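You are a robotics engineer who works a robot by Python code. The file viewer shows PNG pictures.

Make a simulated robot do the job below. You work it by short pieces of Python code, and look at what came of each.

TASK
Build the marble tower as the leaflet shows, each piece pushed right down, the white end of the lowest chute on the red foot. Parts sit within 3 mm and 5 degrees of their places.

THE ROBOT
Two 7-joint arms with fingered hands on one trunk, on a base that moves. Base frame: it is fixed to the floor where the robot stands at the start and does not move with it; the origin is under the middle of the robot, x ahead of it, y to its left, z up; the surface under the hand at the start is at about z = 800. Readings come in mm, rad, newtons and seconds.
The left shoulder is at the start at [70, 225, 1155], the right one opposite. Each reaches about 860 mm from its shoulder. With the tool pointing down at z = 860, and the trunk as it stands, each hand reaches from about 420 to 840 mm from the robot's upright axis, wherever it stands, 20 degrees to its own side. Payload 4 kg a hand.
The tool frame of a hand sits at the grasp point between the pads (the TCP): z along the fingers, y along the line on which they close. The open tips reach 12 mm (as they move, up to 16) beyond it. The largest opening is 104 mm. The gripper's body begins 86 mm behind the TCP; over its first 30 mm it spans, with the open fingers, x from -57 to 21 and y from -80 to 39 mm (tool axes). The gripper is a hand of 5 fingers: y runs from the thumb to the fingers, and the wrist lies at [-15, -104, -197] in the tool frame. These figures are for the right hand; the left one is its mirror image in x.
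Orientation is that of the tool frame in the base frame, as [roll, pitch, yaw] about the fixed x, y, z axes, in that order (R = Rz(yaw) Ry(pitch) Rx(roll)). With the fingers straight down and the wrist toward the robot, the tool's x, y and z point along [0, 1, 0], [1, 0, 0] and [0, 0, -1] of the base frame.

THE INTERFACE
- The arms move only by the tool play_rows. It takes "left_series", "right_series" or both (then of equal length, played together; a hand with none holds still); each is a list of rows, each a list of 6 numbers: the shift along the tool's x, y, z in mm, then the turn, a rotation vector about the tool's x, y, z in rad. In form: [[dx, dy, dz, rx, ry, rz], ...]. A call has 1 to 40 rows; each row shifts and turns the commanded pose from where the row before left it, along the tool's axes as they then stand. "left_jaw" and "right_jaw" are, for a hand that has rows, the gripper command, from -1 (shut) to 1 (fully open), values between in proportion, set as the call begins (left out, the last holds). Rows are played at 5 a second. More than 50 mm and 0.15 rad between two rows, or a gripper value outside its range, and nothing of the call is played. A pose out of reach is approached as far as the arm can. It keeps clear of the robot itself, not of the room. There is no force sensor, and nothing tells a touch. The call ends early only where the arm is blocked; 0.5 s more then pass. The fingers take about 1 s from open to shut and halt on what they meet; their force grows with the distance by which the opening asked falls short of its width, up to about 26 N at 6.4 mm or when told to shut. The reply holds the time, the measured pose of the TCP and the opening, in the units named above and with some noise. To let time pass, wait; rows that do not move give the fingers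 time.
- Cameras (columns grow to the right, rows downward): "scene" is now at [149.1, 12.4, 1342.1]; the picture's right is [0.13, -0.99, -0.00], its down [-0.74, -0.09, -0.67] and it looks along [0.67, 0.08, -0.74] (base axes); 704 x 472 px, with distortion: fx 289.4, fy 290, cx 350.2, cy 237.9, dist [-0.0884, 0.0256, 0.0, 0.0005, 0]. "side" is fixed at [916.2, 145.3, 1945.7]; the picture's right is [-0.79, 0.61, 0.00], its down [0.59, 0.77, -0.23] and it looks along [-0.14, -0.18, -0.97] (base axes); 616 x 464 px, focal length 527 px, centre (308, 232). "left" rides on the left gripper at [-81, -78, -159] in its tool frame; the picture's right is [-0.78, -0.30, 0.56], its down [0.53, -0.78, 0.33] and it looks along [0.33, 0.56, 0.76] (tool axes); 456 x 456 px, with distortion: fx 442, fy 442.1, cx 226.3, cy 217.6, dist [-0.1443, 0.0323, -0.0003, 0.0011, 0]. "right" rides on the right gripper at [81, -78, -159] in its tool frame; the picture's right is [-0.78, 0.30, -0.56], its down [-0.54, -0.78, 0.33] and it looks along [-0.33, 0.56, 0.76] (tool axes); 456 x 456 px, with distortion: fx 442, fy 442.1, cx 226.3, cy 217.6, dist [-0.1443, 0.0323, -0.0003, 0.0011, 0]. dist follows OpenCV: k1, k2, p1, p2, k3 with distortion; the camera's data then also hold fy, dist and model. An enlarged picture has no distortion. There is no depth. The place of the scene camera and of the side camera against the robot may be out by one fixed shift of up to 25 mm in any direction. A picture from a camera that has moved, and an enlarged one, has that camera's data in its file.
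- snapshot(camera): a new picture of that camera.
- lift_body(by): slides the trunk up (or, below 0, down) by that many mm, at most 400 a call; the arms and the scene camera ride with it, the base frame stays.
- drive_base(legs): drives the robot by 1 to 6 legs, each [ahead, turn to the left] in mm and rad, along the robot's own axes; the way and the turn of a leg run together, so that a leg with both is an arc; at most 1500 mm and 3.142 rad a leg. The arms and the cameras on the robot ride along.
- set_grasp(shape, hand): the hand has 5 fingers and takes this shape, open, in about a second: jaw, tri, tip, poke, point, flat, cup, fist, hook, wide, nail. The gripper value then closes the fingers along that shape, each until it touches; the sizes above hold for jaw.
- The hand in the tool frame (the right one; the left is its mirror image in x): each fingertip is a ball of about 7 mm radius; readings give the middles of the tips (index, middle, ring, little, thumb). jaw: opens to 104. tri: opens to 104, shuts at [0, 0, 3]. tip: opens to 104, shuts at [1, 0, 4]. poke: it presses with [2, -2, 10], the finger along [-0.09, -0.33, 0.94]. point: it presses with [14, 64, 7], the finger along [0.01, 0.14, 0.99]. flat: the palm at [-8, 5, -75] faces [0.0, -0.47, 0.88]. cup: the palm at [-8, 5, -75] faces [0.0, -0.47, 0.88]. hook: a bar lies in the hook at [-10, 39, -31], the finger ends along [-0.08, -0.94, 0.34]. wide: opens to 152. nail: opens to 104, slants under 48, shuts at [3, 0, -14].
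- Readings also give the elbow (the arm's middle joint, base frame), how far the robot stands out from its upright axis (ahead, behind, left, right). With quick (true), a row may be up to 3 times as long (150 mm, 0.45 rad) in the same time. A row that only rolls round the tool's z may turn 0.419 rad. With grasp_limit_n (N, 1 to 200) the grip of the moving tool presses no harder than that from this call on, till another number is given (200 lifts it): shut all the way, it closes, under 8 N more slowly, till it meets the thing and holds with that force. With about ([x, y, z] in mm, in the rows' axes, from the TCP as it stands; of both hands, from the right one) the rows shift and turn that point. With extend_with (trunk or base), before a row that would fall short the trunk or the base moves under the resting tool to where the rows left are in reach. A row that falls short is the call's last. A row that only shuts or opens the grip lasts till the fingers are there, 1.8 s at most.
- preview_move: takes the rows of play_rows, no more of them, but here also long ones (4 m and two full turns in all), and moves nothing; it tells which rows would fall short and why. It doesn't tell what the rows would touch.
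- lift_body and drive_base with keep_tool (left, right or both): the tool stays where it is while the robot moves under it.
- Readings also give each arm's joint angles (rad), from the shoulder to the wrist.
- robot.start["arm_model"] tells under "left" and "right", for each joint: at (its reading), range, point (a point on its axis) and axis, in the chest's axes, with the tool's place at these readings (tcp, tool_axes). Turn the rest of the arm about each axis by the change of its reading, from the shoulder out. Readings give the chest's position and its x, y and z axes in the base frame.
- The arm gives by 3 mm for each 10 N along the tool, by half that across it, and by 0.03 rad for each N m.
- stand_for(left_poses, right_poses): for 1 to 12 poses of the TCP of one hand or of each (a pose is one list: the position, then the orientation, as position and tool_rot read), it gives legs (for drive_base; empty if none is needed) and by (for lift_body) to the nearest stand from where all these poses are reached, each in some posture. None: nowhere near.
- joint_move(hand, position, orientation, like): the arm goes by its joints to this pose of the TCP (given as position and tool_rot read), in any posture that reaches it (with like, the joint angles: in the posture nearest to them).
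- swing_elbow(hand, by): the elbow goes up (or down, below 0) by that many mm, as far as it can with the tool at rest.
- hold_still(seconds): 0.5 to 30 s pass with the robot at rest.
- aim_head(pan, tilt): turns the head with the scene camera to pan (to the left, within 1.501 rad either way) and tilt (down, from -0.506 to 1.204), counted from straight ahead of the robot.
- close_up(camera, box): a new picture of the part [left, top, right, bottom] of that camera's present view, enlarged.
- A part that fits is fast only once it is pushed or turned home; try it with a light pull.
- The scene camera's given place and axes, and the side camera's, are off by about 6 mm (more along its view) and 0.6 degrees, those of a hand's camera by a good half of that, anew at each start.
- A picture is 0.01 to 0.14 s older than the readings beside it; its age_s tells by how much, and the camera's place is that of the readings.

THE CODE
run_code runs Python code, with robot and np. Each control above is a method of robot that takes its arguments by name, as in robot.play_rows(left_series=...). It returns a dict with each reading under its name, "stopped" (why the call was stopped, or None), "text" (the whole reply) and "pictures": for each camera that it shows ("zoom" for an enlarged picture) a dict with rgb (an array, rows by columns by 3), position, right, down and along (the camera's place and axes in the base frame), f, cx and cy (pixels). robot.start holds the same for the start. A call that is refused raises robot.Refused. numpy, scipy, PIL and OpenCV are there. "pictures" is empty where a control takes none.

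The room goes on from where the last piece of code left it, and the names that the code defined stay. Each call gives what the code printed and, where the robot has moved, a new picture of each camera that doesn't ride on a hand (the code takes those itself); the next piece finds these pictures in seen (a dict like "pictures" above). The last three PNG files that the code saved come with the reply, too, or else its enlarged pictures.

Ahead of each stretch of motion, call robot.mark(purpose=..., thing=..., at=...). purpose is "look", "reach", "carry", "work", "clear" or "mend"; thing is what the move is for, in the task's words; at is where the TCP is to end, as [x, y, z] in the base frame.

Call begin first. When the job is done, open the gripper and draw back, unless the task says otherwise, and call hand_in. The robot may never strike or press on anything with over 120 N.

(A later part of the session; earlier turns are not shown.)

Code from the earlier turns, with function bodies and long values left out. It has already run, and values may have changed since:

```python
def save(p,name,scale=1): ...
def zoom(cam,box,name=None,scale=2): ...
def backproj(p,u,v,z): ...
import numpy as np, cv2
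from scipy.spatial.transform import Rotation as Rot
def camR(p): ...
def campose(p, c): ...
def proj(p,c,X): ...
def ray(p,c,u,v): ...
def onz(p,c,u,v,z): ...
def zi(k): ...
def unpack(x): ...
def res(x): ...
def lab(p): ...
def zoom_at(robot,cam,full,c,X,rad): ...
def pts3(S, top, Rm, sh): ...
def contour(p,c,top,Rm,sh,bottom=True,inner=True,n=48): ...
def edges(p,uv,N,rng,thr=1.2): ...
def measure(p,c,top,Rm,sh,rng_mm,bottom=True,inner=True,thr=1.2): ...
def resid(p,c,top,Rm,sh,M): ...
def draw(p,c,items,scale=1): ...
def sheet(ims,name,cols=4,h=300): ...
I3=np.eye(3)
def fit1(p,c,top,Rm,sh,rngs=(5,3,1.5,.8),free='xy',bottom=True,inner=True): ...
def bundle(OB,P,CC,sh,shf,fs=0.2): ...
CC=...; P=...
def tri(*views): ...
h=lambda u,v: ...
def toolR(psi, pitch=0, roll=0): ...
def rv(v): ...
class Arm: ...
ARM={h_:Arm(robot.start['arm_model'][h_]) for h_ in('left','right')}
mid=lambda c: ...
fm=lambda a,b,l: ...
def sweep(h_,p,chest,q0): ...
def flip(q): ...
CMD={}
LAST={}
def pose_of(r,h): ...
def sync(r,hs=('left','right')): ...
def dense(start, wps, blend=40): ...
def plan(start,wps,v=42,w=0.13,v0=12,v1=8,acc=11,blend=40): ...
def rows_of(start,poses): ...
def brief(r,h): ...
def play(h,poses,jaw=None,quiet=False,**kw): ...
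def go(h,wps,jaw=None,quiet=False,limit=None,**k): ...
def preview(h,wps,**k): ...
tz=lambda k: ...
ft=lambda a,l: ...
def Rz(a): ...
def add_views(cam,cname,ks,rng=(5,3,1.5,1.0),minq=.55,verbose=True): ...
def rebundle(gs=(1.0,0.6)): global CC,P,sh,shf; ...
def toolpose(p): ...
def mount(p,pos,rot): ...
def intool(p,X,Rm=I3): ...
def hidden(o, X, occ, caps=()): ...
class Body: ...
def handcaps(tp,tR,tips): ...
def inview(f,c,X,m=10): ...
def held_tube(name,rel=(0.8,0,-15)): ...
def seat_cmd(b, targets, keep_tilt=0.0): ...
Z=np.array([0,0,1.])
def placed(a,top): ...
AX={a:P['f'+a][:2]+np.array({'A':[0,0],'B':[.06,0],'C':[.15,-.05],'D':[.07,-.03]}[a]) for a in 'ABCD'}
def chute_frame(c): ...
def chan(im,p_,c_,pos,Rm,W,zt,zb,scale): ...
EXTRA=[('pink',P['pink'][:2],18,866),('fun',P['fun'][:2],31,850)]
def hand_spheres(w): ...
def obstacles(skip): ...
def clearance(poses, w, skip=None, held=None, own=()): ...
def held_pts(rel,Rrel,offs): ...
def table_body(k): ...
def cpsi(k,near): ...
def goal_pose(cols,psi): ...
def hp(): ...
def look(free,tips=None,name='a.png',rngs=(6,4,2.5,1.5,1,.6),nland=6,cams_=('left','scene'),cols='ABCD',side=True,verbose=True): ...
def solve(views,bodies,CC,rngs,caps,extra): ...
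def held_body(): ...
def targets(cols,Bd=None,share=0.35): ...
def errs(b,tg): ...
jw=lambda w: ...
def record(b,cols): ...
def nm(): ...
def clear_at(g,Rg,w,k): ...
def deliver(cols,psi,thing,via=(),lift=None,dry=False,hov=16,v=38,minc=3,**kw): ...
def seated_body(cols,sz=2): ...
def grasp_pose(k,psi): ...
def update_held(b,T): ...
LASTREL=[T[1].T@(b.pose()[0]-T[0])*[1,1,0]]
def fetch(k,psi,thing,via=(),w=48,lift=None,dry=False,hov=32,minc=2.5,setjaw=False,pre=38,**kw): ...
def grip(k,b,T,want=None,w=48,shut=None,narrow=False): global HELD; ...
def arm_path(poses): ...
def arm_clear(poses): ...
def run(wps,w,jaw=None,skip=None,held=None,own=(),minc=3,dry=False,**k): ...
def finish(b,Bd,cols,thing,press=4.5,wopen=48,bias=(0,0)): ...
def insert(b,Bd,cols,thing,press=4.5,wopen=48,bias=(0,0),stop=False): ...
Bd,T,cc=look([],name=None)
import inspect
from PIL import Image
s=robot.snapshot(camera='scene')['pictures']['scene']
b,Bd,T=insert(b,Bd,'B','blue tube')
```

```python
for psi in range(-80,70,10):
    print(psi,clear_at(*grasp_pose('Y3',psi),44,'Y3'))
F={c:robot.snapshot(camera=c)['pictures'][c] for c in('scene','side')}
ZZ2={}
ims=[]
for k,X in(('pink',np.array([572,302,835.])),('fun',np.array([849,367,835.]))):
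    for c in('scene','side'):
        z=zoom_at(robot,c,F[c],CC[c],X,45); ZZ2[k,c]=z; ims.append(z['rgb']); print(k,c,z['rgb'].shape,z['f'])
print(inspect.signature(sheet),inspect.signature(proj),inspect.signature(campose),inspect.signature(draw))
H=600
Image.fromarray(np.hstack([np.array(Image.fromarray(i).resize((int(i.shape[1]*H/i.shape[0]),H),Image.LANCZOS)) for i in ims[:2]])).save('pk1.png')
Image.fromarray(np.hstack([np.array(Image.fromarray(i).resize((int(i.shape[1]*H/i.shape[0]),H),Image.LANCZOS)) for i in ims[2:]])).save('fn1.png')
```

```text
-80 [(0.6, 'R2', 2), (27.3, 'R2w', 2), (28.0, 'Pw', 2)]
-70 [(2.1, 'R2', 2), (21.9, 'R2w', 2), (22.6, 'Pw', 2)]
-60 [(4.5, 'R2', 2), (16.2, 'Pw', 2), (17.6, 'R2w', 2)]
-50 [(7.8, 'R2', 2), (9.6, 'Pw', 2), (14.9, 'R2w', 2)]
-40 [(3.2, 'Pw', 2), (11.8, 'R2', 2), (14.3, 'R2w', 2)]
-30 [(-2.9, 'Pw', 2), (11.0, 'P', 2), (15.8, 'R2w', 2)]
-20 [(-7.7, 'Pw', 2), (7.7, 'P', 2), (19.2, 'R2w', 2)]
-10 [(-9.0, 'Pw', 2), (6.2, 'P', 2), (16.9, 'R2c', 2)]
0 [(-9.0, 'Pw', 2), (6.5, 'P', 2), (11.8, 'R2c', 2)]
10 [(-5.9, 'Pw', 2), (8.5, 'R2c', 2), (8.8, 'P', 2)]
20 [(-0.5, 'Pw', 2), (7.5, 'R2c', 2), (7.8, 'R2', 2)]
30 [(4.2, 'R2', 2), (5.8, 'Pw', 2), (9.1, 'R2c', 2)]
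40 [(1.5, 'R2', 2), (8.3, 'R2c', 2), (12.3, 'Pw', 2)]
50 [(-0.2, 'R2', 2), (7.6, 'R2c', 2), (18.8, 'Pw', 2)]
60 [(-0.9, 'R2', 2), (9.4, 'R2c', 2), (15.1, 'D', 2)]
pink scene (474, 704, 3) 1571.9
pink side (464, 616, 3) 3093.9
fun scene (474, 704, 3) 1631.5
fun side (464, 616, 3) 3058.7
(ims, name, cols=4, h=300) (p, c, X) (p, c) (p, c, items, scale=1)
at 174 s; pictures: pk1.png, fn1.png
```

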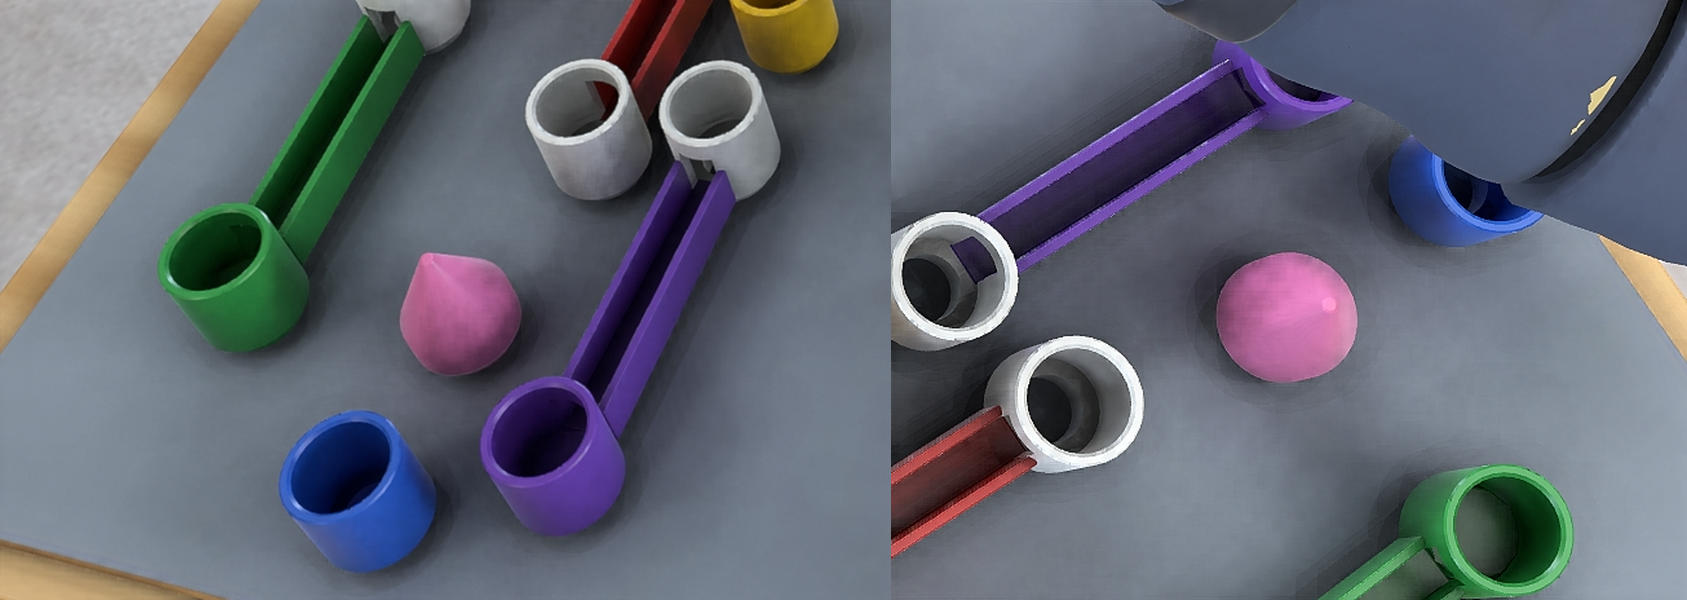

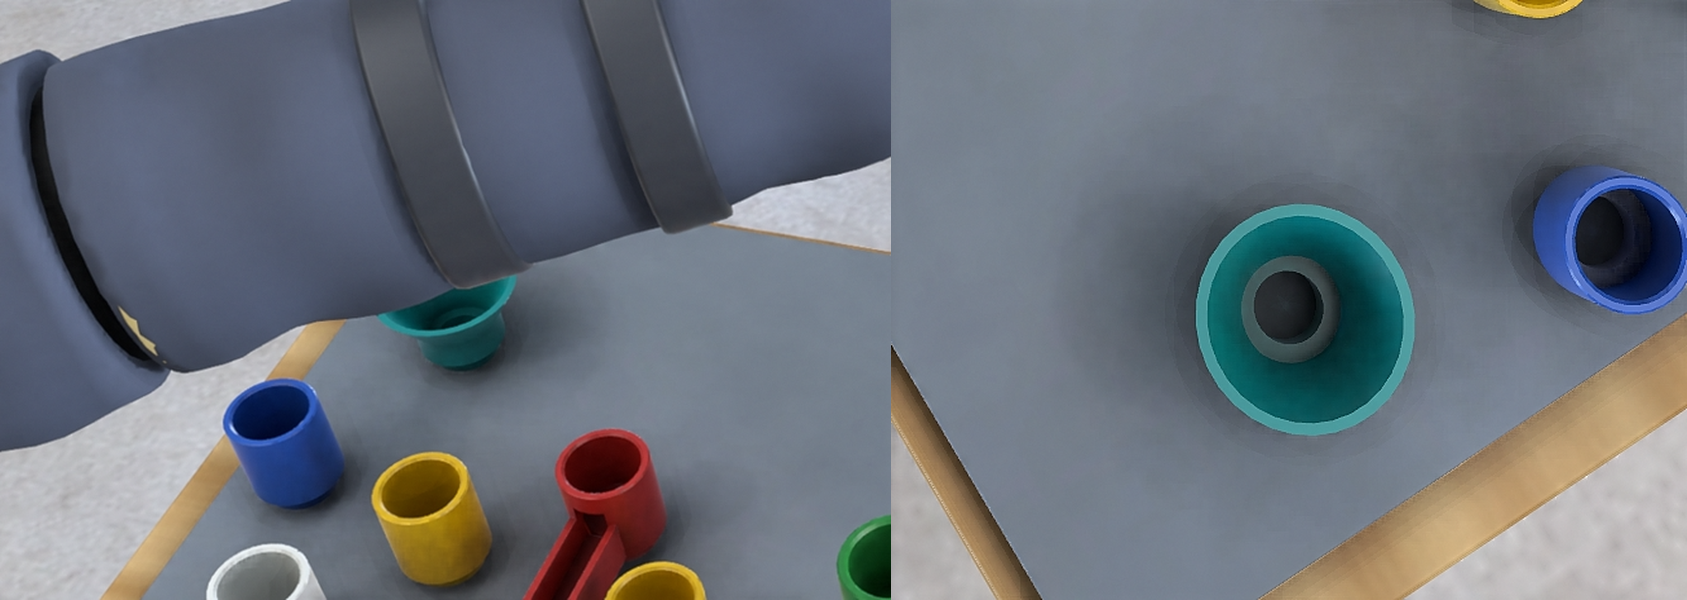

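```python
import cv2
from scipy.optimize import least_squares
from scipy.spatial import ConvexHull
def pinkmask(rgb):
    a=cv2.GaussianBlur(rgb.astype(np.float32),(0,0),1.0); R_,G_,B_=a[...,0],a[...,1],a[...,2]
    s=(R_-G_)/(R_+G_+10)
    return ((s>0.10)&(B_>G_*1.08)&(R_>B_*1.05)).astype(np.uint8)
def contour_near(m,uv):
    n,lab=cv2.connectedComponents(m); l=lab[int(uv[1]),int(uv[0])]
    cs,_=cv2.findContours((lab==l).astype(np.uint8),cv2.RETR_EXTERNAL,cv2.CHAIN_APPROX_NONE)
    return max(cs,key=len)[:,0].astype(float)
ang=np.linspace(0,2*np.pi,60,endpoint=False)
def rings(prof,p_,R_=I3): return np.concatenate([p_+np.c_[r*np.cos(ang),r*np.sin(ang),np.full(60,z)]@R_.T for r,z in prof])
def hulldist(uv,pts):
    h=ConvexHull(uv).equations; return (pts@h[:,:2].T+h[:,2]).max(1)
# refine cameras on neighbours first
bs=[table_body('B5')]
Bd,T,cc=look(bs,name=None,cams_=('scene',),verbose=True)
CT={}
for c in('scene','side'):
    z=ZZ2['pink',c]; uv=proj(z,cc[c],np.array([[572,302,832.]]))[0]; CT[c]=contour_near(pinkmask(z['rgb']),uv)[::3]
def prof_p(v): return [(v[2],v[3]),(v[2],v[4]),(v[6],v[5])]
def res(v):
    o=[]
    for c in CT:
        z=ZZ2['pink',c]; o.append(hulldist(proj(z,cc[c],rings(prof_p(v),np.array([v[0],v[1],0]))),CT[c])+0.5)
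    return np.concatenate(o)
s=least_squares(res,[572,302,17.5,813,828,860,1.5],loss='soft_l1'); print(s.x,np.std(s.fun))
ims=[]
for c in CT:
    z=ZZ2['pink',c]; im=cv2.resize(z['rgb'],None,fx=3,fy=3,interpolation=cv2.INTER_CUBIC); uv=proj(z,cc[c],rings(prof_p(s.x),np.array([s.x[0],s.x[1],0])))
    for u in uv: cv2.circle(im,(int(u[0]*3+1),int(u[1]*3+1)),1,(0,255,255),-1)
    m=uv.mean(0).astype(int)*3; ims.append(im[m[1]-280:m[1]+280,m[0]-280:m[0]+280])
Image.fromarray(np.hstack(ims)).save('pk2.png')
```

```text
Traceback (most recent call last):
  File "code94", line 18, in <module>
    Bd,T,cc=look(bs,name=None,cams_=('scene',),verbose=True)
            ~~~~^^^^^^^^^^^^^^^^^^^^^^^^^^^^^^^^^^^^^^^^^^^^
  File "code52", line 28, in look
    Rc,oc=campose(F['left'],cc['left']); dR=rv(CC['left'][3:]); Rn=Rc@dR.T; on=oc-Rn@CC['left'][:3]; tR=Rn@MR.T; tp=on-tR@Mp
                            ~~^^^^^^^^
KeyError: 'left'
at 174 s; pictures: 1658_zoom.png, 1659_zoom.png, 1660_zoom.png
```

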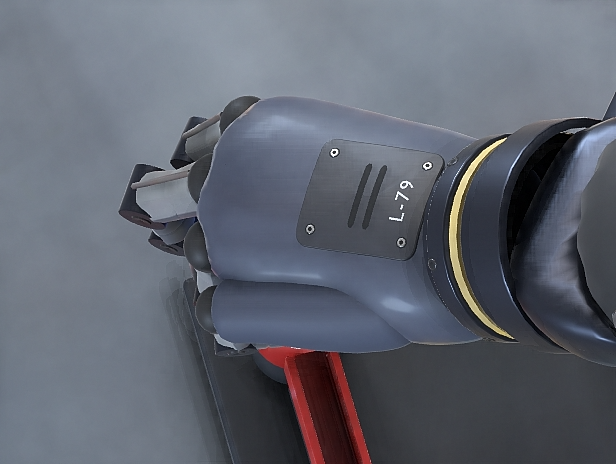

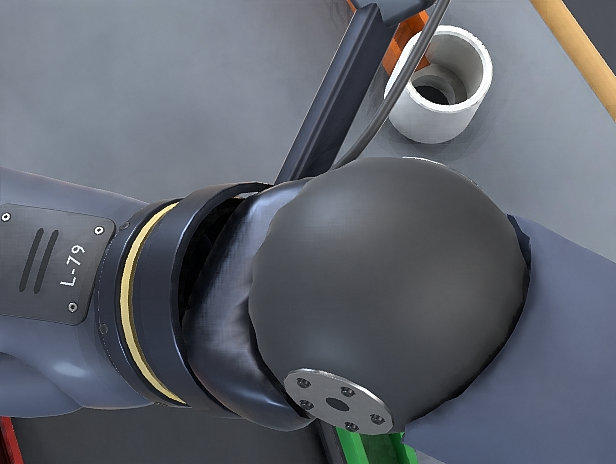

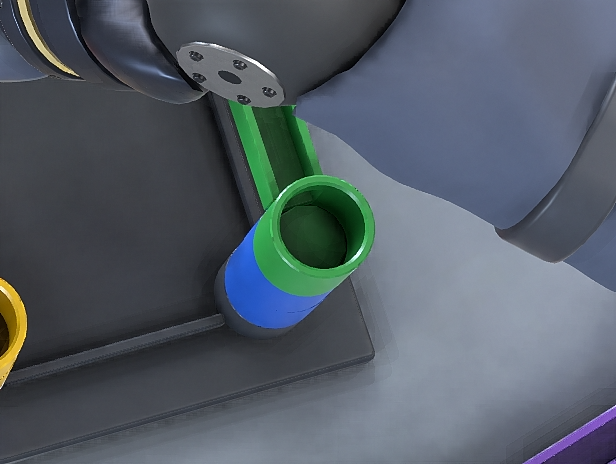

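```python
bs=[table_body('B5')]
Bd,T,cc=look(bs,name=None,verbose=True)
CT={}
for c in('scene','side'):
    z=ZZ2['pink',c]; uv=proj(z,cc[c],np.array([[572,302,832.]]))[0]; CT[c]=contour_near(pinkmask(z['rgb']),uv)[::3]
def prof_p(v): return [(v[2],v[3]),(v[2],v[4]),(v[6],v[5])]
def res(v):
    o=[]
    for c in CT:
        z=ZZ2['pink',c]; o.append(hulldist(proj(z,cc[c],rings(prof_p(v),np.array([v[0],v[1],0]))),CT[c])+0.5)
    return np.concatenate(o)
s=least_squares(res,[572,302,17.5,813,828,860,1.5],loss='soft_l1'); print(s.x,np.std(s.fun))
ims=[]
for c in CT:
    z=ZZ2['pink',c]; im=cv2.resize(z['rgb'],None,fx=3,fy=3,interpolation=cv2.INTER_CUBIC); uv=proj(z,cc[c],rings(prof_p(s.x),np.array([s.x[0],s.x[1],0])))
    for u in uv: cv2.circle(im,(int(u[0]*3+1),int(u[1]*3+1)),1,(0,255,255),-1)
    m=uv.mean(0).astype(int)*3; ims.append(im[m[1]-280:m[1]+280,m[0]-280:m[0]+280])
Image.fromarray(np.hstack(ims)).save('pk2.png')
```

```text
le:B0 66/68 sc:B50 87/88 sc:A0 63/65 sc:B0 64/66 sc:C0 65/65 sc:D0 65/65 si:B50 49/51 si:A0 47/48 si:C0 1/9 si:D0 48/48 | land 511/541
  tool-cmd [ 2.3   2.06 -1.89] [ 3.  1. -3.] cols off axis {'A': [0.8, -0.4, 0.0], 'B': [0.5, 0.8, 0.0], 'C': [0.9, -0.1, 0.0], 'D': [0.5, 0.1, -0.0]}
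   B5 [506.96 306.88 849.02] tilt [ 0.   -0.01] yaw 0.00 sd [0.1 0.1 0.1] in tool [  17.84 -401.04  107.38] 
Traceback (most recent call last):
  File "code95", line 5, in <module>
    z=ZZ2['pink',c]; uv=proj(z,cc[c],np.array([[572,302,832.]]))[0]; CT[c]=contour_near(pinkmask(z['rgb']),uv)[::3]
                                                                           ~~~~~~~~~~~~^^^^^^^^^^^^^^^^^^^^^^^
  File "code94", line 9, in contour_near
    n,lab=cv2.connectedComponents(m); l=lab[int(uv[1]),int(uv[0])]
                                                ~~^^^
IndexError: index 1 is out of bounds for axis 0 with size 1
at 174 s; pictures: 1671_zoom.png, 1672_zoom.png, 1673_zoom.png
```

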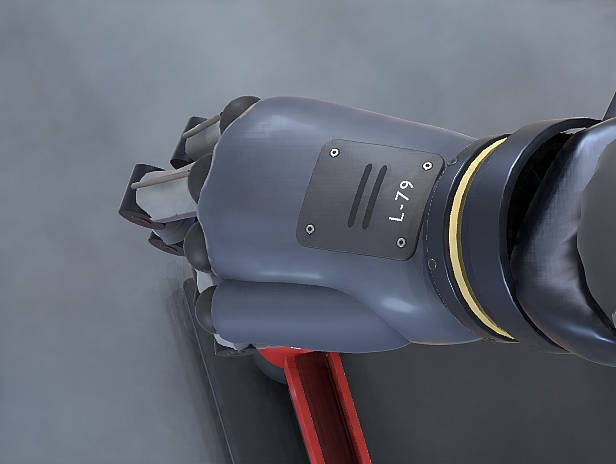

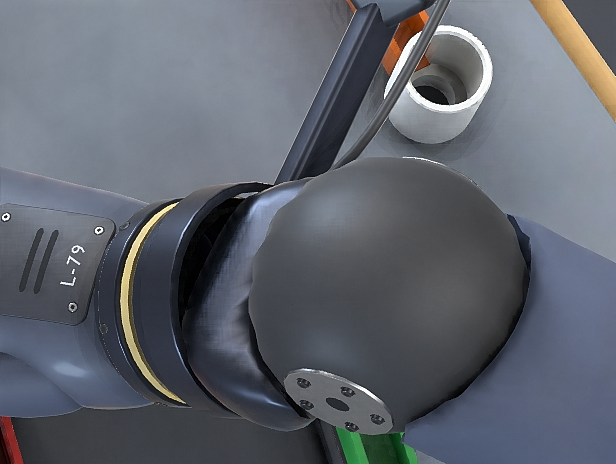

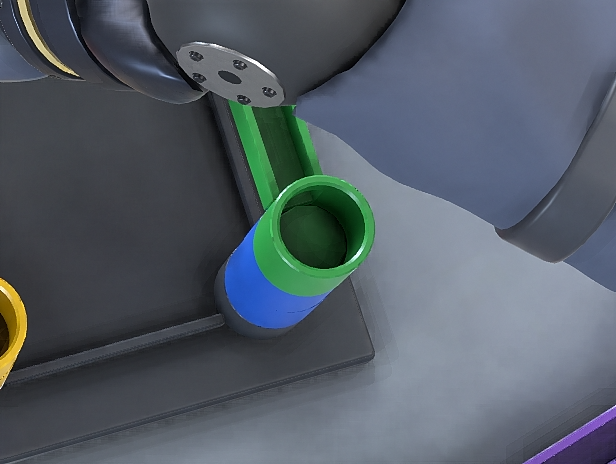

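```python
o=proj(ZZ2['pink','side'],cc['side'],np.array([[572,302,832.],[572,302,840.]])); print(type(o),o)
def pj(z,c,X):
    o=proj(z,c,np.atleast_2d(X)); return np.asarray(o[0]) if isinstance(o,tuple) else np.asarray(o)
CT={}
for c in('scene','side'):
    z=ZZ2['pink',c]; uv=pj(z,cc[c],np.array([[572,302,832.]]))[0]; CT[c]=contour_near(pinkmask(z['rgb']),uv)[::3]
def prof_p(v): return [(v[2],v[3]),(v[2],v[4]),(v[6],v[5])]
def res(v):
    o=[]
    for c in CT:
        z=ZZ2['pink',c]; o.append(hulldist(pj(z,cc[c],rings(prof_p(v),np.array([v[0],v[1],0]))),CT[c])+0.5)
    return np.concatenate(o)
s=least_squares(res,[572,302,17.5,813,828,860,1.5],loss='soft_l1'); print(s.x,np.std(s.fun))
ims=[]
for c in CT:
    z=ZZ2['pink',c]; im=cv2.resize(z['rgb'],None,fx=3,fy=3,interpolation=cv2.INTER_CUBIC); uv=pj(z,cc[c],rings(prof_p(s.x),np.array([s.x[0],s.x[1],0])))
    for u in uv: cv2.circle(im,(int(u[0]*3+1),int(u[1]*3+1)),1,(0,255,255),-1)
    m=uv.mean(0).astype(int)*3; ims.append(im[m[1]-280:m[1]+280,m[0]-280:m[0]+280])
Image.fromarray(np.hstack(ims)).save('pk2.png')
```

```text
<class 'tuple'> (array([[307.34, 235.82],
       [314.36, 233.75]]), array([1113.37, 1105.59]))
[571.12 305.6   17.57 813.7  826.94 858.66   2.17] 0.4662755944285629
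at 174 s; pictures: pk2.png
```

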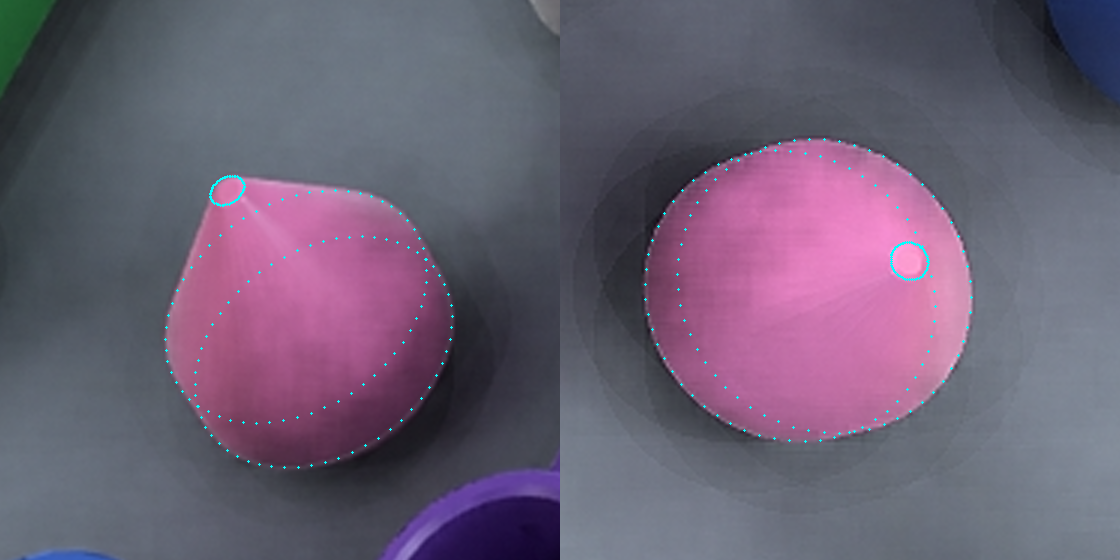

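```python
P['pink']=np.array([571.12,305.6,859.0])
EXTRA[:]=[('pink',P['pink'][:2],r,z) for r,z in((17.6,831),(15.6,837),(12.7,843),(9.8,850),(6.4,859))]+[e for e in EXTRA if e[0]=='fun']
for psi in(-52,-50,-48,-46): print(psi,clear_at(*grasp_pose('Y3',psi),44,'Y3'))
for psi in(-96,84):
    p_=cpsi('P',psi); print(p_,clear_at(*grasp_pose('P',p_),36,'P'),clear_at(*grasp_pose('P',p_),30,'P'))
fetch('Y3',-49,'yellow tube',w=46,lift=1025,via=[((712,190,1020),toolR(-50),50)],dry=True,pre=45)
```

```text
-52 [(7.1, 'R2', 2), (10.9, 'Pw', 2), (15.3, 'R2w', 2)]
-50 [(7.8, 'R2', 2), (9.6, 'Pw', 2), (14.9, 'R2w', 2)]
-48 [(8.3, 'Pw', 2), (8.5, 'R2', 2), (14.6, 'R2w', 2)]
-46 [(7.0, 'Pw', 2), (9.3, 'R2', 2), (14.4, 'R2w', 2)]
-96.44680775654638 [(8.0, 'pink', 2), (25.9, 'R2w', 2), (35.3, 'R2', 2)] [(10.4, 'pink', 2), (26.5, 'R2w', 2), (36.2, 'R2', 2)]
83.55319224345362 [(5.6, 'pink', 2), (15.3, 'R2w', 2), (21.3, 'D', 2)] [(8.1, 'pink', 2), (16.0, 'R2w', 2), (21.3, 'D', 2)]
at grasp [(7.5, 'R2', 2), (8.9, 'Pw', 2), (13.8, 'R2w', 2)]
13 rows, clearance [(5.4, 'B', 1), (19.2, 'Pw', 13), (28.8, 'R2w', 13), (29.5, 'R2', 13), (35.9, 'P', 13)] arm ((164, 'D', 12), array([ 0.6 ,  1.46, -1.11,  1.72,  1.7 , -0.47, -0.47]), array([ 410.,  462., 1216.]))
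at 174 s; pictures: scene, side
```

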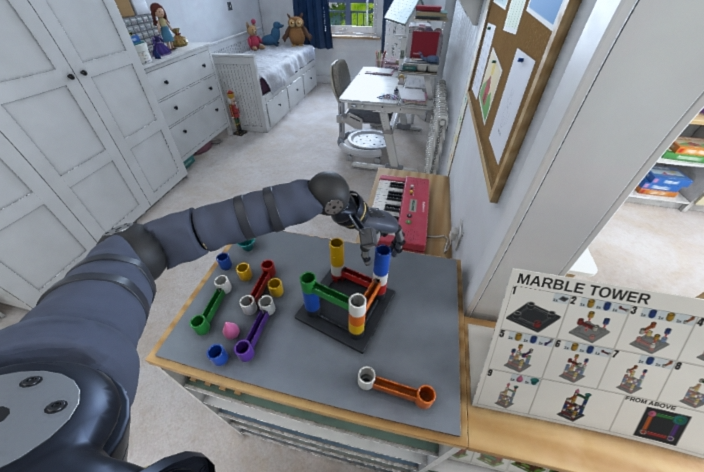

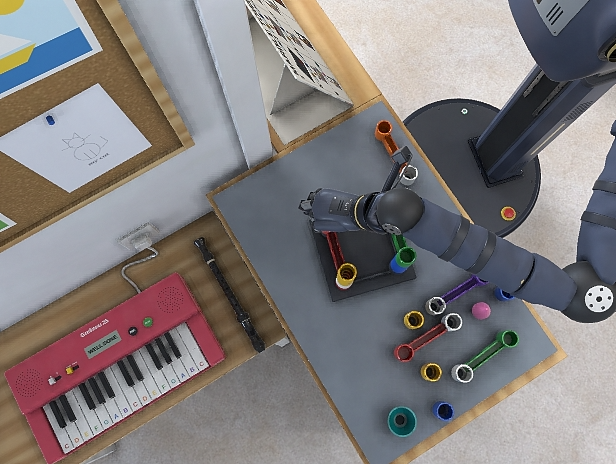

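```python
b,T=fetch('Y3',-49,'yellow tube',w=48,via=[((706,195,1015),toolR(-50),55)],pre=45)
r=grip('Y3',b,T)
deliver('C',-45,'yellow tube',lift=930,via=[((690,205,1020),toolR(-48),40),((640,90,1030),toolR(-46),40)],dry=True)
```

```text
at grasp [(6.9, 'R2', 2), (8.9, 'Pw', 2), (12.8, 'R2w', 2)]
13 rows, clearance [(6.4, 'B', 1), (19.0, 'Pw', 13), (28.1, 'R2w', 13), (29.2, 'R2', 13), (35.7, 'P', 13)] arm ((164, 'D', 12), array([ 0.6 ,  1.46, -1.11,  1.72,  1.7 , -0.47, -0.47]), array([ 410.,  462., 1216.]))
t 177.1 left [701.8 232.5 868.6] off [ 2.94  1.58 -0.43] mrad [-0.7 -3.2 -6.6] w 47.2 q [ 0.55  1.46 -1.06  1.71  1.72 -0.47 -0.5 ] elb [ 408.  462. 1213.] 
le:Y30 88/88 sc:Y30 81/88 sc:D0 65/65 sc:A0 66/66 sc:B0 66/66 sc:C0 65/66 si:A0 48/49 si:B0 49/49 si:C0 66/66 si:D0 48/48 | land 480/509
  tool-cmd [ 2.53  4.31 -2.45] [ 0. -3. -8.] cols off axis {'A': [0.8, -0.4, 0.0], 'B': [0.3, 0.9, 0.1], 'C': [0.8, -0.1, 0.0], 'D': [0.5, 0.1, -0.0]}
   Y3 [699.83 232.44 849.02] tilt [-0.01 -0.  ] yaw -0.00 sd [0.1 0.1 0.1] in tool [-3.03  1.07 17.55] 
grip clearance [(7.3, 'Pw', 3), (8.0, 'R2', 3), (13.0, 'R2w', 3)]
t 179.3 left [700.5 231.1 836.5] off [2.45 1.56 0.02] mrad [-0.  -4.  -6.6] w 25.9 q [ 0.51  1.4  -1.07  1.65  1.72 -0.43 -0.55] elb [ 416.  455. 1196.] 
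  tips [[-8.7, 21.6, 3.6], [9.6, 20.4, 3.3], [1.1, -19.0, 2.0]]
14 rows, clearance [(10.0, 'held:C', 14), (10.1, 'Pw', 1), (16.6, 'R2', 1), (19.2, 'held:Pw', 2), (21.2, 'held:R2', 1)] arm ((154, 'D', 0), array([ 0.78,  1.1 , -0.93,  2.31,  0.87, -1.21,  0.68]), array([ 479.,  395., 1146.]))
at 179 s; pictures: scene, side, v31.png
```

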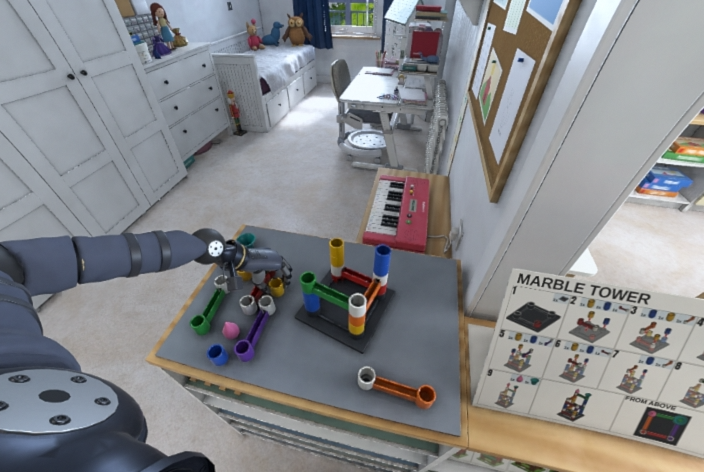

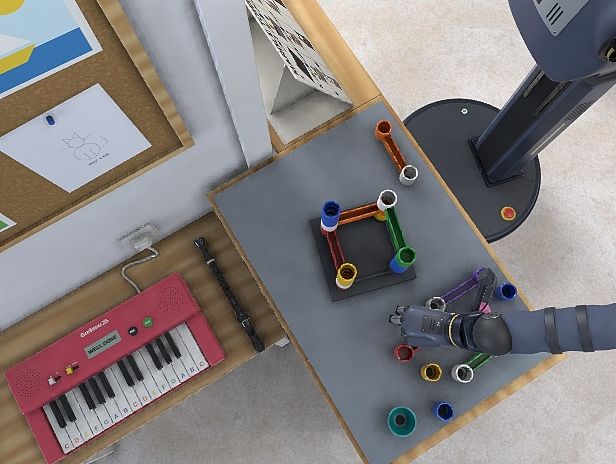

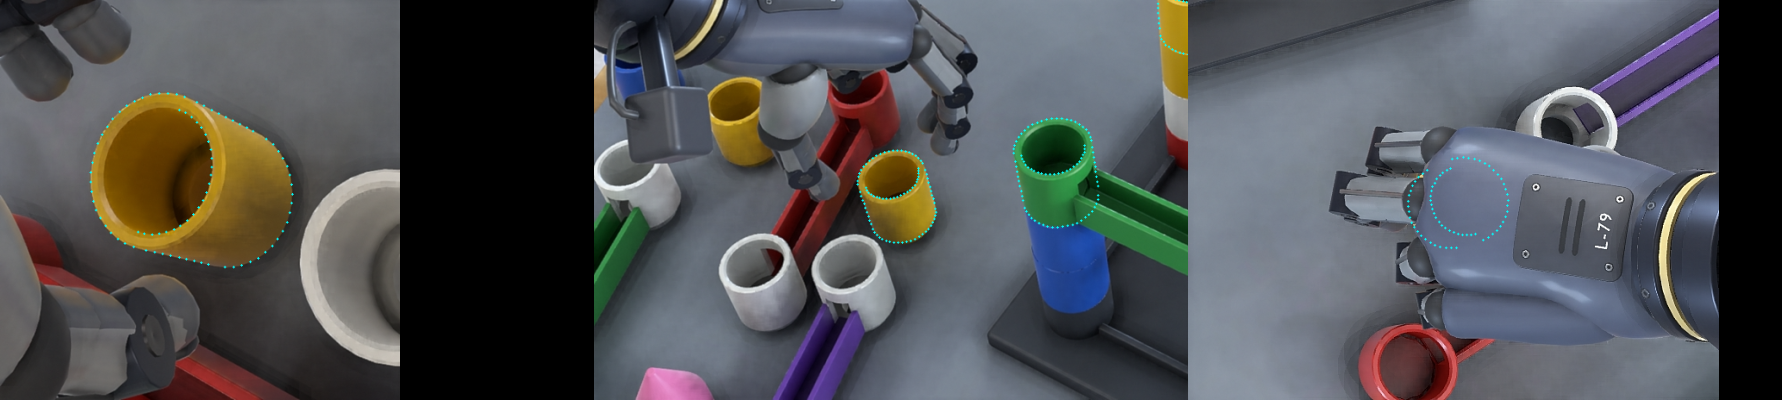

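```python
b,Bd=deliver('C',-47,'yellow tube',lift=930,via=[((682,195,1018),toolR(-48),45)],v=34)
b,Bd,T=insert(b,Bd,'C','yellow tube')
```

```text
14 rows, clearance [(10.0, 'held:C', 14), (10.2, 'Pw', 1), (16.7, 'R2', 1), (19.2, 'held:Pw', 2), (21.2, 'held:R2', 1)] arm ((154, 'D', 0), array([ 0.78,  1.11, -0.93,  2.3 ,  0.9 , -1.18,  0.64]), array([ 478.,  397., 1147.]))
t 182.6 left [608.7  11.  988.8] off [ 2.57  1.11 -1.23] mrad [ 3.9 -0.4 -4.5] w 26.4 q [ 0.82  1.12 -0.99  2.29  0.9  -1.15  0.64] elb [ 479.  397. 1157.] 
le:Y30 75/76 le:C0 29/38 le:A0 11/14 le:B0 3/6 sc:Y30 40/56 sc:C0 30/40 sc:D0 65/65 sc:A0 11/20 sc:B0 33/33 si:A0 49/49 si:B0 49/49 si:D0 48/48 | land 472/507
  tool-cmd [-0.81  1.92  2.96] [ 10. -32.  22.] cols off axis {'A': [0.7, -0.5, -0.3], 'B': [0.3, 0.9, 0.2], 'C': [1.3, 0.1, 0.0], 'D': [0.6, 0.1, 0.0]}
   Y3 [ 604.8     8.26 1007.65] tilt [-0.82 -2.4 ] yaw -0.02 sd [0.4 0.2 0.6] in tool [ -2.42   2.4  -14.7 ] 
[[-2.44 -1.51 21.63]]
le:Y30 72/77 le:C0 19/19 le:A0 5/7 le:B0 11/13 sc:Y30 69/76 sc:C0 26/26 sc:D0 60/61 sc:A0 20/26 sc:B0 45/45 si:A0 49/49 si:B0 49/49 si:D0 48/48 | land 472/507
  tool-cmd [ 1.01  1.7  -0.23] [  2. -12.  -2.] cols off axis {'A': [0.9, -0.4, 0.1], 'B': [0.3, 0.9, 0.1], 'C': [0.0, 0.2, -0.1], 'D': [0.7, 0.5, -0.0]}
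   Y3 [608.25  11.39 989.94] tilt [ 0.2 -0.1] yaw 0.00 sd [0.4 0.2 0.5] in tool [ -2.65   2.31 -14.72] 
  in socket [[0.82, 0.14, 3.99]]
t 184.8 left [609.6  14.5 971.6] off [2.48 1.31 4.76] mrad [-3.7 -7.5 -4.8] w 26.1 q [ 0.75  1.16 -0.99  2.27  0.88 -1.03  0.63] elb [ 467.  407. 1158.] 
le:Y30 83/88 le:C0 14/14 le:B0 10/11 sc:Y30 78/82 sc:C0 14/14 sc:D0 40/42 sc:A0 23/28 sc:B0 56/56 si:A0 48/49 si:B0 49/49 si:D0 48/48 | land 450/479
  tool-cmd [ 1.53  1.92 -2.01] [ 1. -2. -5.] cols off axis {'A': [0.9, -0.4, 0.1], 'B': [0.2, 0.9, 0.1], 'C': [0.7, 0.3, 0.0], 'D': [0.7, 0.5, -0.1]}
   Y3 [607.11  11.55 986.59] tilt [-0.42 -0.03] yaw -0.00 sd [0.5 0.2 0.7] in tool [ -4.34   2.04 -21.59] 
  RESULT off axis [[0.07, 0.33, 0.57]]
at 186 s; pictures: scene, side, v32.png, v33.png
```

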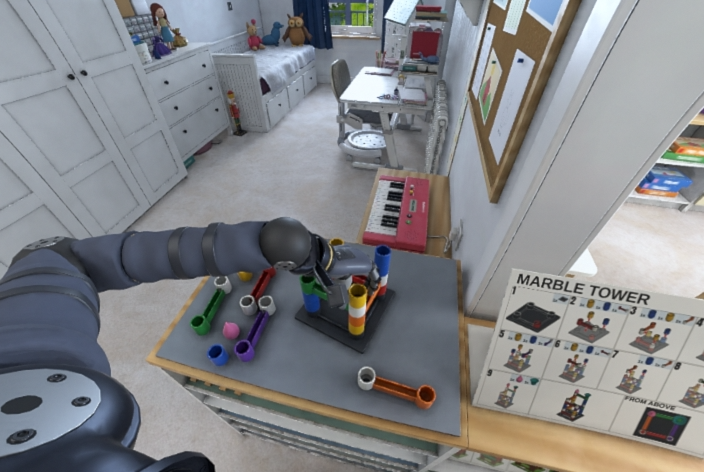

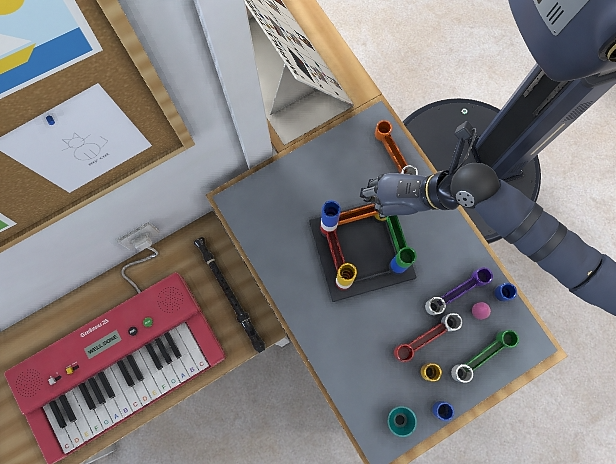

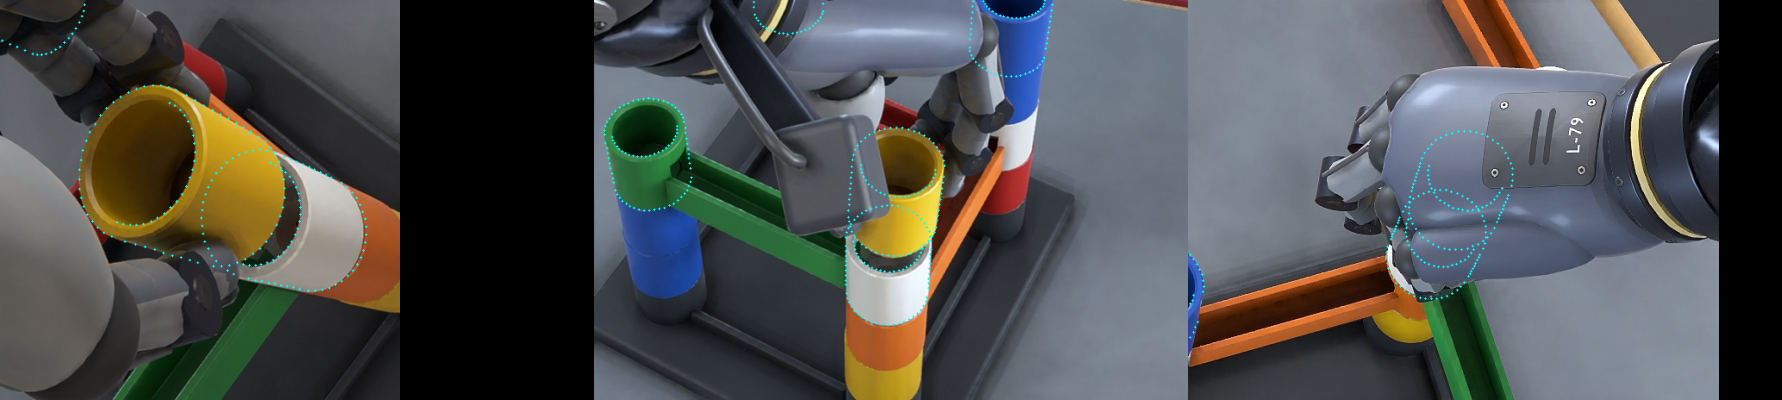

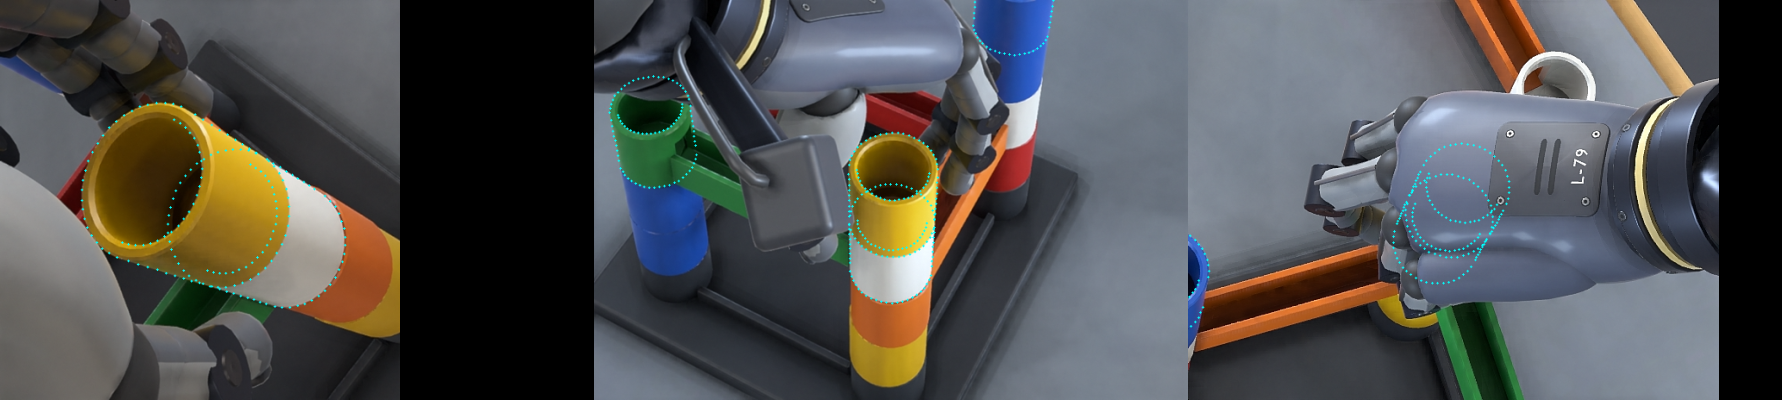

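```python
def chain(wps,label=''):
    # coarse preview of a long chain of poses
    poses=[]; cur=CMD['left']
    for p_,R_ in wps:
        a=Rot.from_matrix(cur[1].T@R_).as_rotvec(); n=max(1,int(np.ceil(max(np.linalg.norm(a)/0.6,np.linalg.norm(np.array(p_)-cur[0])/200))))
        for t in np.arange(1,n+1)/n: poses.append((cur[0]*(1-t)+np.array(p_,float)*t,cur[1]@rv(a*t)))
        cur=poses[-1]
    rows=rows_of(CMD['left'],poses); t=robot.preview_move(left_series=rows)['text']
    print(label,len(rows),'rows:',t[:600])
    fine=[]; cur=CMD['left']; idx=[]
    for p_,R_ in wps:
        a=Rot.from_matrix(cur[1].T@R_).as_rotvec(); n=max(1,int(np.ceil(max(np.linalg.norm(a)/0.15,np.linalg.norm(np.array(p_)-cur[0])/40))))
        for t in np.arange(1,n+1)/n: fine.append((cur[0]*(1-t)+np.array(p_,float)*t,cur[1]@rv(a*t)))
        cur=fine[-1]; idx.append(len(fine)-1)
    ap=arm_path(fine)
    for i in idx: print('   ',fine[i][0].round(),ap[i][0].round(2),ap[i][1][3].round())
mDA=np.r_[(AX['D']+AX['A'])/2,967]
g1=grasp_pose('P',-96.45); g2=grasp_pose('P',83.55)
up=lambda g,z:(np.r_[g[0][:2],z],g[1])
chain([up(CMD['left'],1030),up(g1,1000),g1,up(g1,1000),(np.array([650,200,1030.]),toolR(-15)),(mDA+Z*60,toolR(68)),(mDA,toolR(68)),(mDA+Z*60,toolR(68)),up(grasp_pose('R2',83.7),1000),grasp_pose('R2',83.7)],'opt1')
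chain([up(CMD['left'],1030),(np.array([600,150,1030.]),toolR(20)),up(g2,1000),g2,up(g2,1000),(np.array([650,200,1030.]),toolR(-15)),(mDA+Z*60,toolR(-112)),(mDA,toolR(-112))],'opt2')
```

```text
opt1 15 rows: every row is in reach
left fingertips at the last pose, as now bent (base frame): [[714.0, 307.0, 826.0], [697.0, 309.0, 826.0], [676.0, 273.0, 887.0], [664.0, 274.0, 893.0], [698.0, 246.0, 827.0]]
    [ 607.   13. 1030.] [ 0.89  1.16 -0.92  2.32  1.04 -1.18  0.63] [ 479.  406. 1173.]
    [ 583.  243. 1000.] [ 0.72  1.77 -1.03  1.95  2.29 -1.03 -1.42] [ 351.  484. 1300.]
    [583. 243. 830.] [ 0.56  1.5  -1.25  1.71  2.25 -0.76 -1.68] [ 401.  467. 1223.]
    [ 583.  243. 1000.] [ 0.73  1.77 -1.05  1.95  2.28 -1.04 -1.42] [ 351.  484. 1299.]
    [ 650.  200. 1030.] [ 0.41  1.77 -0.62  2.3   1.03 -0.86  0.98] [ 369.  477. 1311.]
    [ 708.  101. 1027.] [ 0.87  0.61 -0.7   1.83  0.37 -2.43  1.92] [ 533.  260. 1087.]
    [708. 101. 967.] [ 0.76  0.61 -0.73  1.79  0.33 -2.3   1.97] [ 514.  267. 1063.]
    [ 708.  101. 1027.] [ 0.87  0.61 -0.7   1.83  0.37 -2.43  1.91] [ 533.  260. 1087.]
    [ 699.  277. 1000.] [ 0.54  0.97 -0.38  1.87  0.49 -2.28  1.97] [ 463.  381. 1099.]
    [699. 277. 830.] [ 0.32  0.85 -0.5   1.63  0.34 -1.9   2.09] [ 428.  366. 1047.]
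opt2 14 rows: every row is in reach
left fingertips at the last pose, as now bent (base frame): [[690.0, 76.0, 963.0], [706.0, 70.0, 963.0], [736.0, 98.0, 1024.0], [746.0, 95.0, 1030.0], [722.0, 131.0, 964.0]]
    [ 607.   13. 1030.] [ 0.89  1.16 -0.92  2.32  1.04 -1.18  0.63] [ 479.  406. 1173.]
    [ 600.  150. 1030.] [ 0.81  1.29 -0.88  2.51  0.77 -1.83  1.71] [ 451.  434. 1192.]
    [ 584.  244. 1000.] [ 0.67  1.26 -0.8   2.29  1.01 -2.24  2.6 ] [ 447.  431. 1174.]
    [584. 244. 830.] [ 0.44  1.12 -1.02  2.03  0.65 -1.9   2.65] [ 435.  414. 1115.]
    [ 584.  244. 1000.] [ 0.67  1.26 -0.79  2.29  1.01 -2.24  2.6 ] [ 447.  431. 1174.]
    [ 650.  200. 1030.] [ 0.67  1.72 -0.85  2.3   1.03 -0.92  0.93] [ 366.  481. 1290.]
    [ 708.  101. 1027.] [ 0.97  1.   -0.78  1.49  1.84 -1.59 -1.21] [ 512.  365. 1160.]
    [708. 101. 967.] [ 0.87  0.98 -0.81  1.45  1.81 -1.49 -1.3 ] [ 504.  365. 1140.]
at 186 s; pictures: scene, side
```

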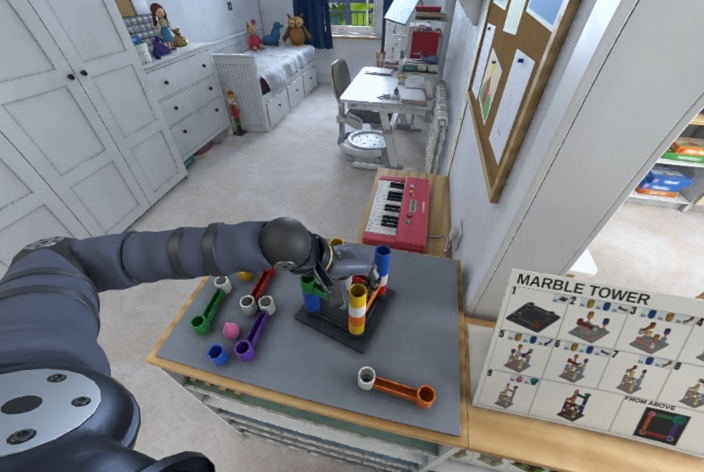

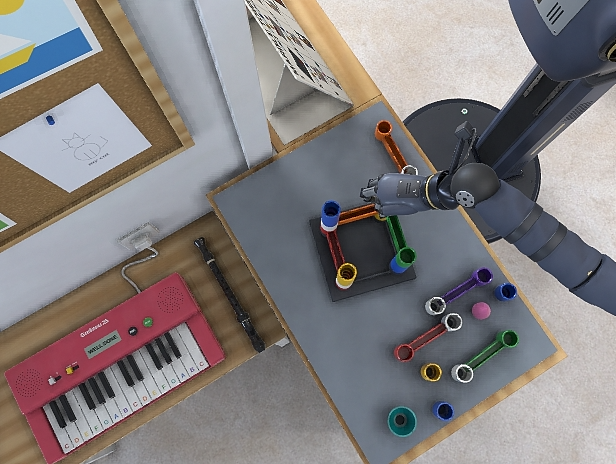

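```python
RNG=np.array(robot.start['arm_model']['left']['range'])
def ikm(p_,R_,dz=0,q0=None,base=None):
    r=LAST['r']; a=ARM['left']; cp=np.array(r['chest position'])+[0,0,dz]; Rc=np.array(r['chest axes']).T
    if base is not None: cp=cp+Rc@[base,0,0]
    def f(q):
        pp,RR,pts,axs=a.fk(q); e=np.r_[(Rc.T@(p_-cp)-pp)/3,Rot.from_matrix(Rc.T@R_@RR.T).as_rotvec()*100]
        u=(q-RNG.mean(1))/(np.diff(RNG)[:,0]/2); return np.r_[e,0.3*u**6,0.02*u]
    best=None
    for s in ([q0] if q0 is not None else [[.8,1.2,-.9,2,1,-1.2,.6],[.6,1.5,-1,1.8,1.5,-1.8,2.4],[.6,1.5,-1.2,1.7,2.2,-.8,-1.5]]):
        o=least_squares(f,s,bounds=(RNG[:,0],RNG[:,1]))
        if best is None or o.cost<best.cost: best=o
    q=best.x; m=np.minimum(q-RNG[:,0],RNG[:,1]-q); return q.round(2),round(m.min(),2),int(m.argmin())+1,round(np.linalg.norm(best.fun[:6]),2)
mid=lambda c,z:np.r_[(AX[c[0]]+AX[c[1]])/2,z]
tests={'Pgrasp':g1,'Pplace':(mid('DA',990),toolR(68)),'R2grasp':grasp_pose('R2',83.7),'R2up':up(grasp_pose('R2',83.7),1000),'R2place':(mid('AB',1030),toolR(-22)),'Y4C':(np.r_[AX['C'],1040],toolR(-47)),
'O2grasp':grasp_pose('O2',-11.6),'O2place':(mid('BC',1070),toolR(-112)),'B5':grasp_pose('B5',-30),'G2grasp':grasp_pose('G2',87.3),'G2up':up(grasp_pose('G2',87.3),1100),'G2place':(mid('CD',1100),toolR(-22)),'fun':(np.array([849,367,822.]),toolR(0)),'funD':(np.r_[AX['D'],1140],toolR(-42)),'pinkC':(np.r_[AX['C'],1140],toolR(-47))}
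print(LAST['r']['chest position'])
for k,(p_,R_) in tests.items():
    print(k,[ikm(p_,R_,dz)[1:] for dz in(0,60,120)],ikm(p_,R_,60)[0])
```

```text
[122.6, -20.1, 1255.4]
Pgrasp [(np.float64(0.79), 1, np.float64(0.0)), (np.float64(0.87), 6, np.float64(0.0)), (np.float64(0.89), 6, np.float64(0.0))] [-0.25  1.02 -0.1   1.56  1.7  -1.13 -1.56]
Pplace [(np.float64(0.29), 6, np.float64(0.0)), (np.float64(0.31), 6, np.float64(0.0)), (np.float64(0.33), 6, np.float64(0.0))] [ 1.6   0.75 -2.02  1.75  1.17 -1.7   2.6 ]
R2grasp [(np.float64(0.39), 6, np.float64(0.0)), (np.float64(0.41), 6, np.float64(0.0)), (np.float64(0.43), 6, np.float64(0.0))] [ 0.7   0.99 -1.25  1.48  0.68 -1.6   2.42]
R2up [(np.float64(0.34), 2, np.float64(0.0)), (np.float64(0.29), 6, np.float64(0.0)), (np.float64(0.36), 6, np.float64(0.0))] [ 1.58  1.2  -1.95  1.82  1.08 -1.72  2.49]
R2place [(np.float64(0.58), 4, np.float64(0.0)), (np.float64(0.62), 4, np.float64(0.0)), (np.float64(0.69), 4, np.float64(0.0))] [ 1.12  1.   -1.28  1.89  0.81 -1.14  0.94]
Y4C [(np.float64(0.19), 4, np.float64(0.0)), (np.float64(0.22), 4, np.float64(0.0)), (np.float64(0.3), 4, np.float64(0.0))] [ 0.95  1.15 -1.16  2.29  0.88 -1.08  0.7 ]
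O2grasp [(np.float64(0.35), 4, np.float64(0.0)), (np.float64(0.51), 4, np.float64(0.0)), (np.float64(0.66), 2, np.float64(0.0))] [-0.17  0.18 -0.71  2.   -0.47 -1.33  0.88]
O2place [(np.float64(0.66), 6, np.float64(0.0)), (np.float64(0.72), 6, np.float64(0.0)), (np.float64(0.77), 6, np.float64(0.0))] [ 1.19  0.91 -1.18  1.65  1.87 -1.28 -0.98]
B5 [(np.float64(0.36), 4, np.float64(0.0)), (np.float64(0.52), 4, np.float64(0.0)), (np.float64(0.7), 4, np.float64(0.0))] [-0.19  1.66 -1.13  1.99  2.1   0.46 -0.73]
G2grasp [(np.float64(0.43), 6, np.float64(0.0)), (np.float64(0.44), 6, np.float64(0.0)), (np.float64(0.51), 2, np.float64(0.0))] [ 0.03  1.12 -0.55  1.66  0.52 -1.57  2.32]
G2up [(np.float64(0.41), 2, np.float64(0.0)), (np.float64(0.45), 4, np.float64(0.0)), (np.float64(0.48), 4, np.float64(0.0))] [-0.13  2.06 -0.29  2.07  1.36 -1.45  2.42]
G2place [(np.float64(0.15), 4, np.float64(0.0)), (np.float64(0.14), 4, np.float64(0.0)), (np.float64(0.18), 4, np.float64(0.0))] [ 1.35  1.29 -1.4   2.37  0.92 -1.27  1.12]
fun [(np.float64(1.0), 4, np.float64(0.0)), (np.float64(0.78), 4, np.float64(0.0)), (np.float64(0.37), 4, np.float64(0.0))] [ 0.43  0.83 -0.3   0.82  0.95 -0.65 -0.06]
funD [(np.float64(0.34), 4, np.float64(0.0)), (np.float64(0.3), 4, np.float64(0.0)), (np.float64(0.31), 4, np.float64(0.0))] [ 0.86  1.48 -0.74  2.21  1.37 -1.09  0.36]
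pinkC [(np.float64(0.23), 4, np.float64(0.0)), (np.float64(0.19), 4, np.float64(0.0)), (np.float64(0.2), 4, np.float64(0.0))] [ 1.43  1.19 -1.33  2.32  1.2  -1.18  0.71]
at 186 s; pictures: none, as the robot has not moved
```

```python
b,T=fetch('P',-96,'purple chute',w=48,via=[((584,185,1005),toolR(-82),60)],pre=40)
```

```text
at grasp [(3.6, 'pink', 2), (25.0, 'R2w', 2), (34.2, 'R2', 2)]
13 rows, clearance [(6.2, 'C', 1), (16.8, 'pink', 13), (30.8, 'R2w', 13), (32.9, 'ch3', 1), (44.4, 'R2', 13)] arm ((164, 'C', 0), array([ 0.59,  1.56, -1.23,  1.78,  2.24, -0.8 , -1.62]), array([ 392.,  473., 1241.]))
t 189.2 left [584.1 242.5 864.5] off [ 1.51 -0.56  2.47] mrad [ 0.6 -0.1 -2.5] w 47.0 q [ 0.57  1.56 -1.2   1.78  2.24 -0.81 -1.62] elb [ 393.  472. 1242.] 
le:P1 87/87 sc:P0 31/43 sc:D0 65/65 sc:P1 85/88 sc:A0 66/66 sc:B0 66/66 sc:C0 66/66 si:P0 70/71 si:A0 48/49 si:B0 49/49 si:C0 66/66 si:D0 48/48 | land 417/443
  tool-cmd [ 0.71  2.33 -0.09] [ 5.  0. -6.] cols off axis {'A': [0.8, -0.4, 0.0], 'B': [0.1, 0.9, 0.1], 'C': [-0.0, 0.4, 0.1], 'D': [0.6, 0.5, -0.0]}
   P [584.74 244.69 848.92] tilt [ 0.01 -0.  ] yaw 173.50 sd [0.1 0.1 0.1] in tool [ 1.52  0.59 13.01] yaw in tool 179.7
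at 189 s; pictures: scene, side, v34.png
```

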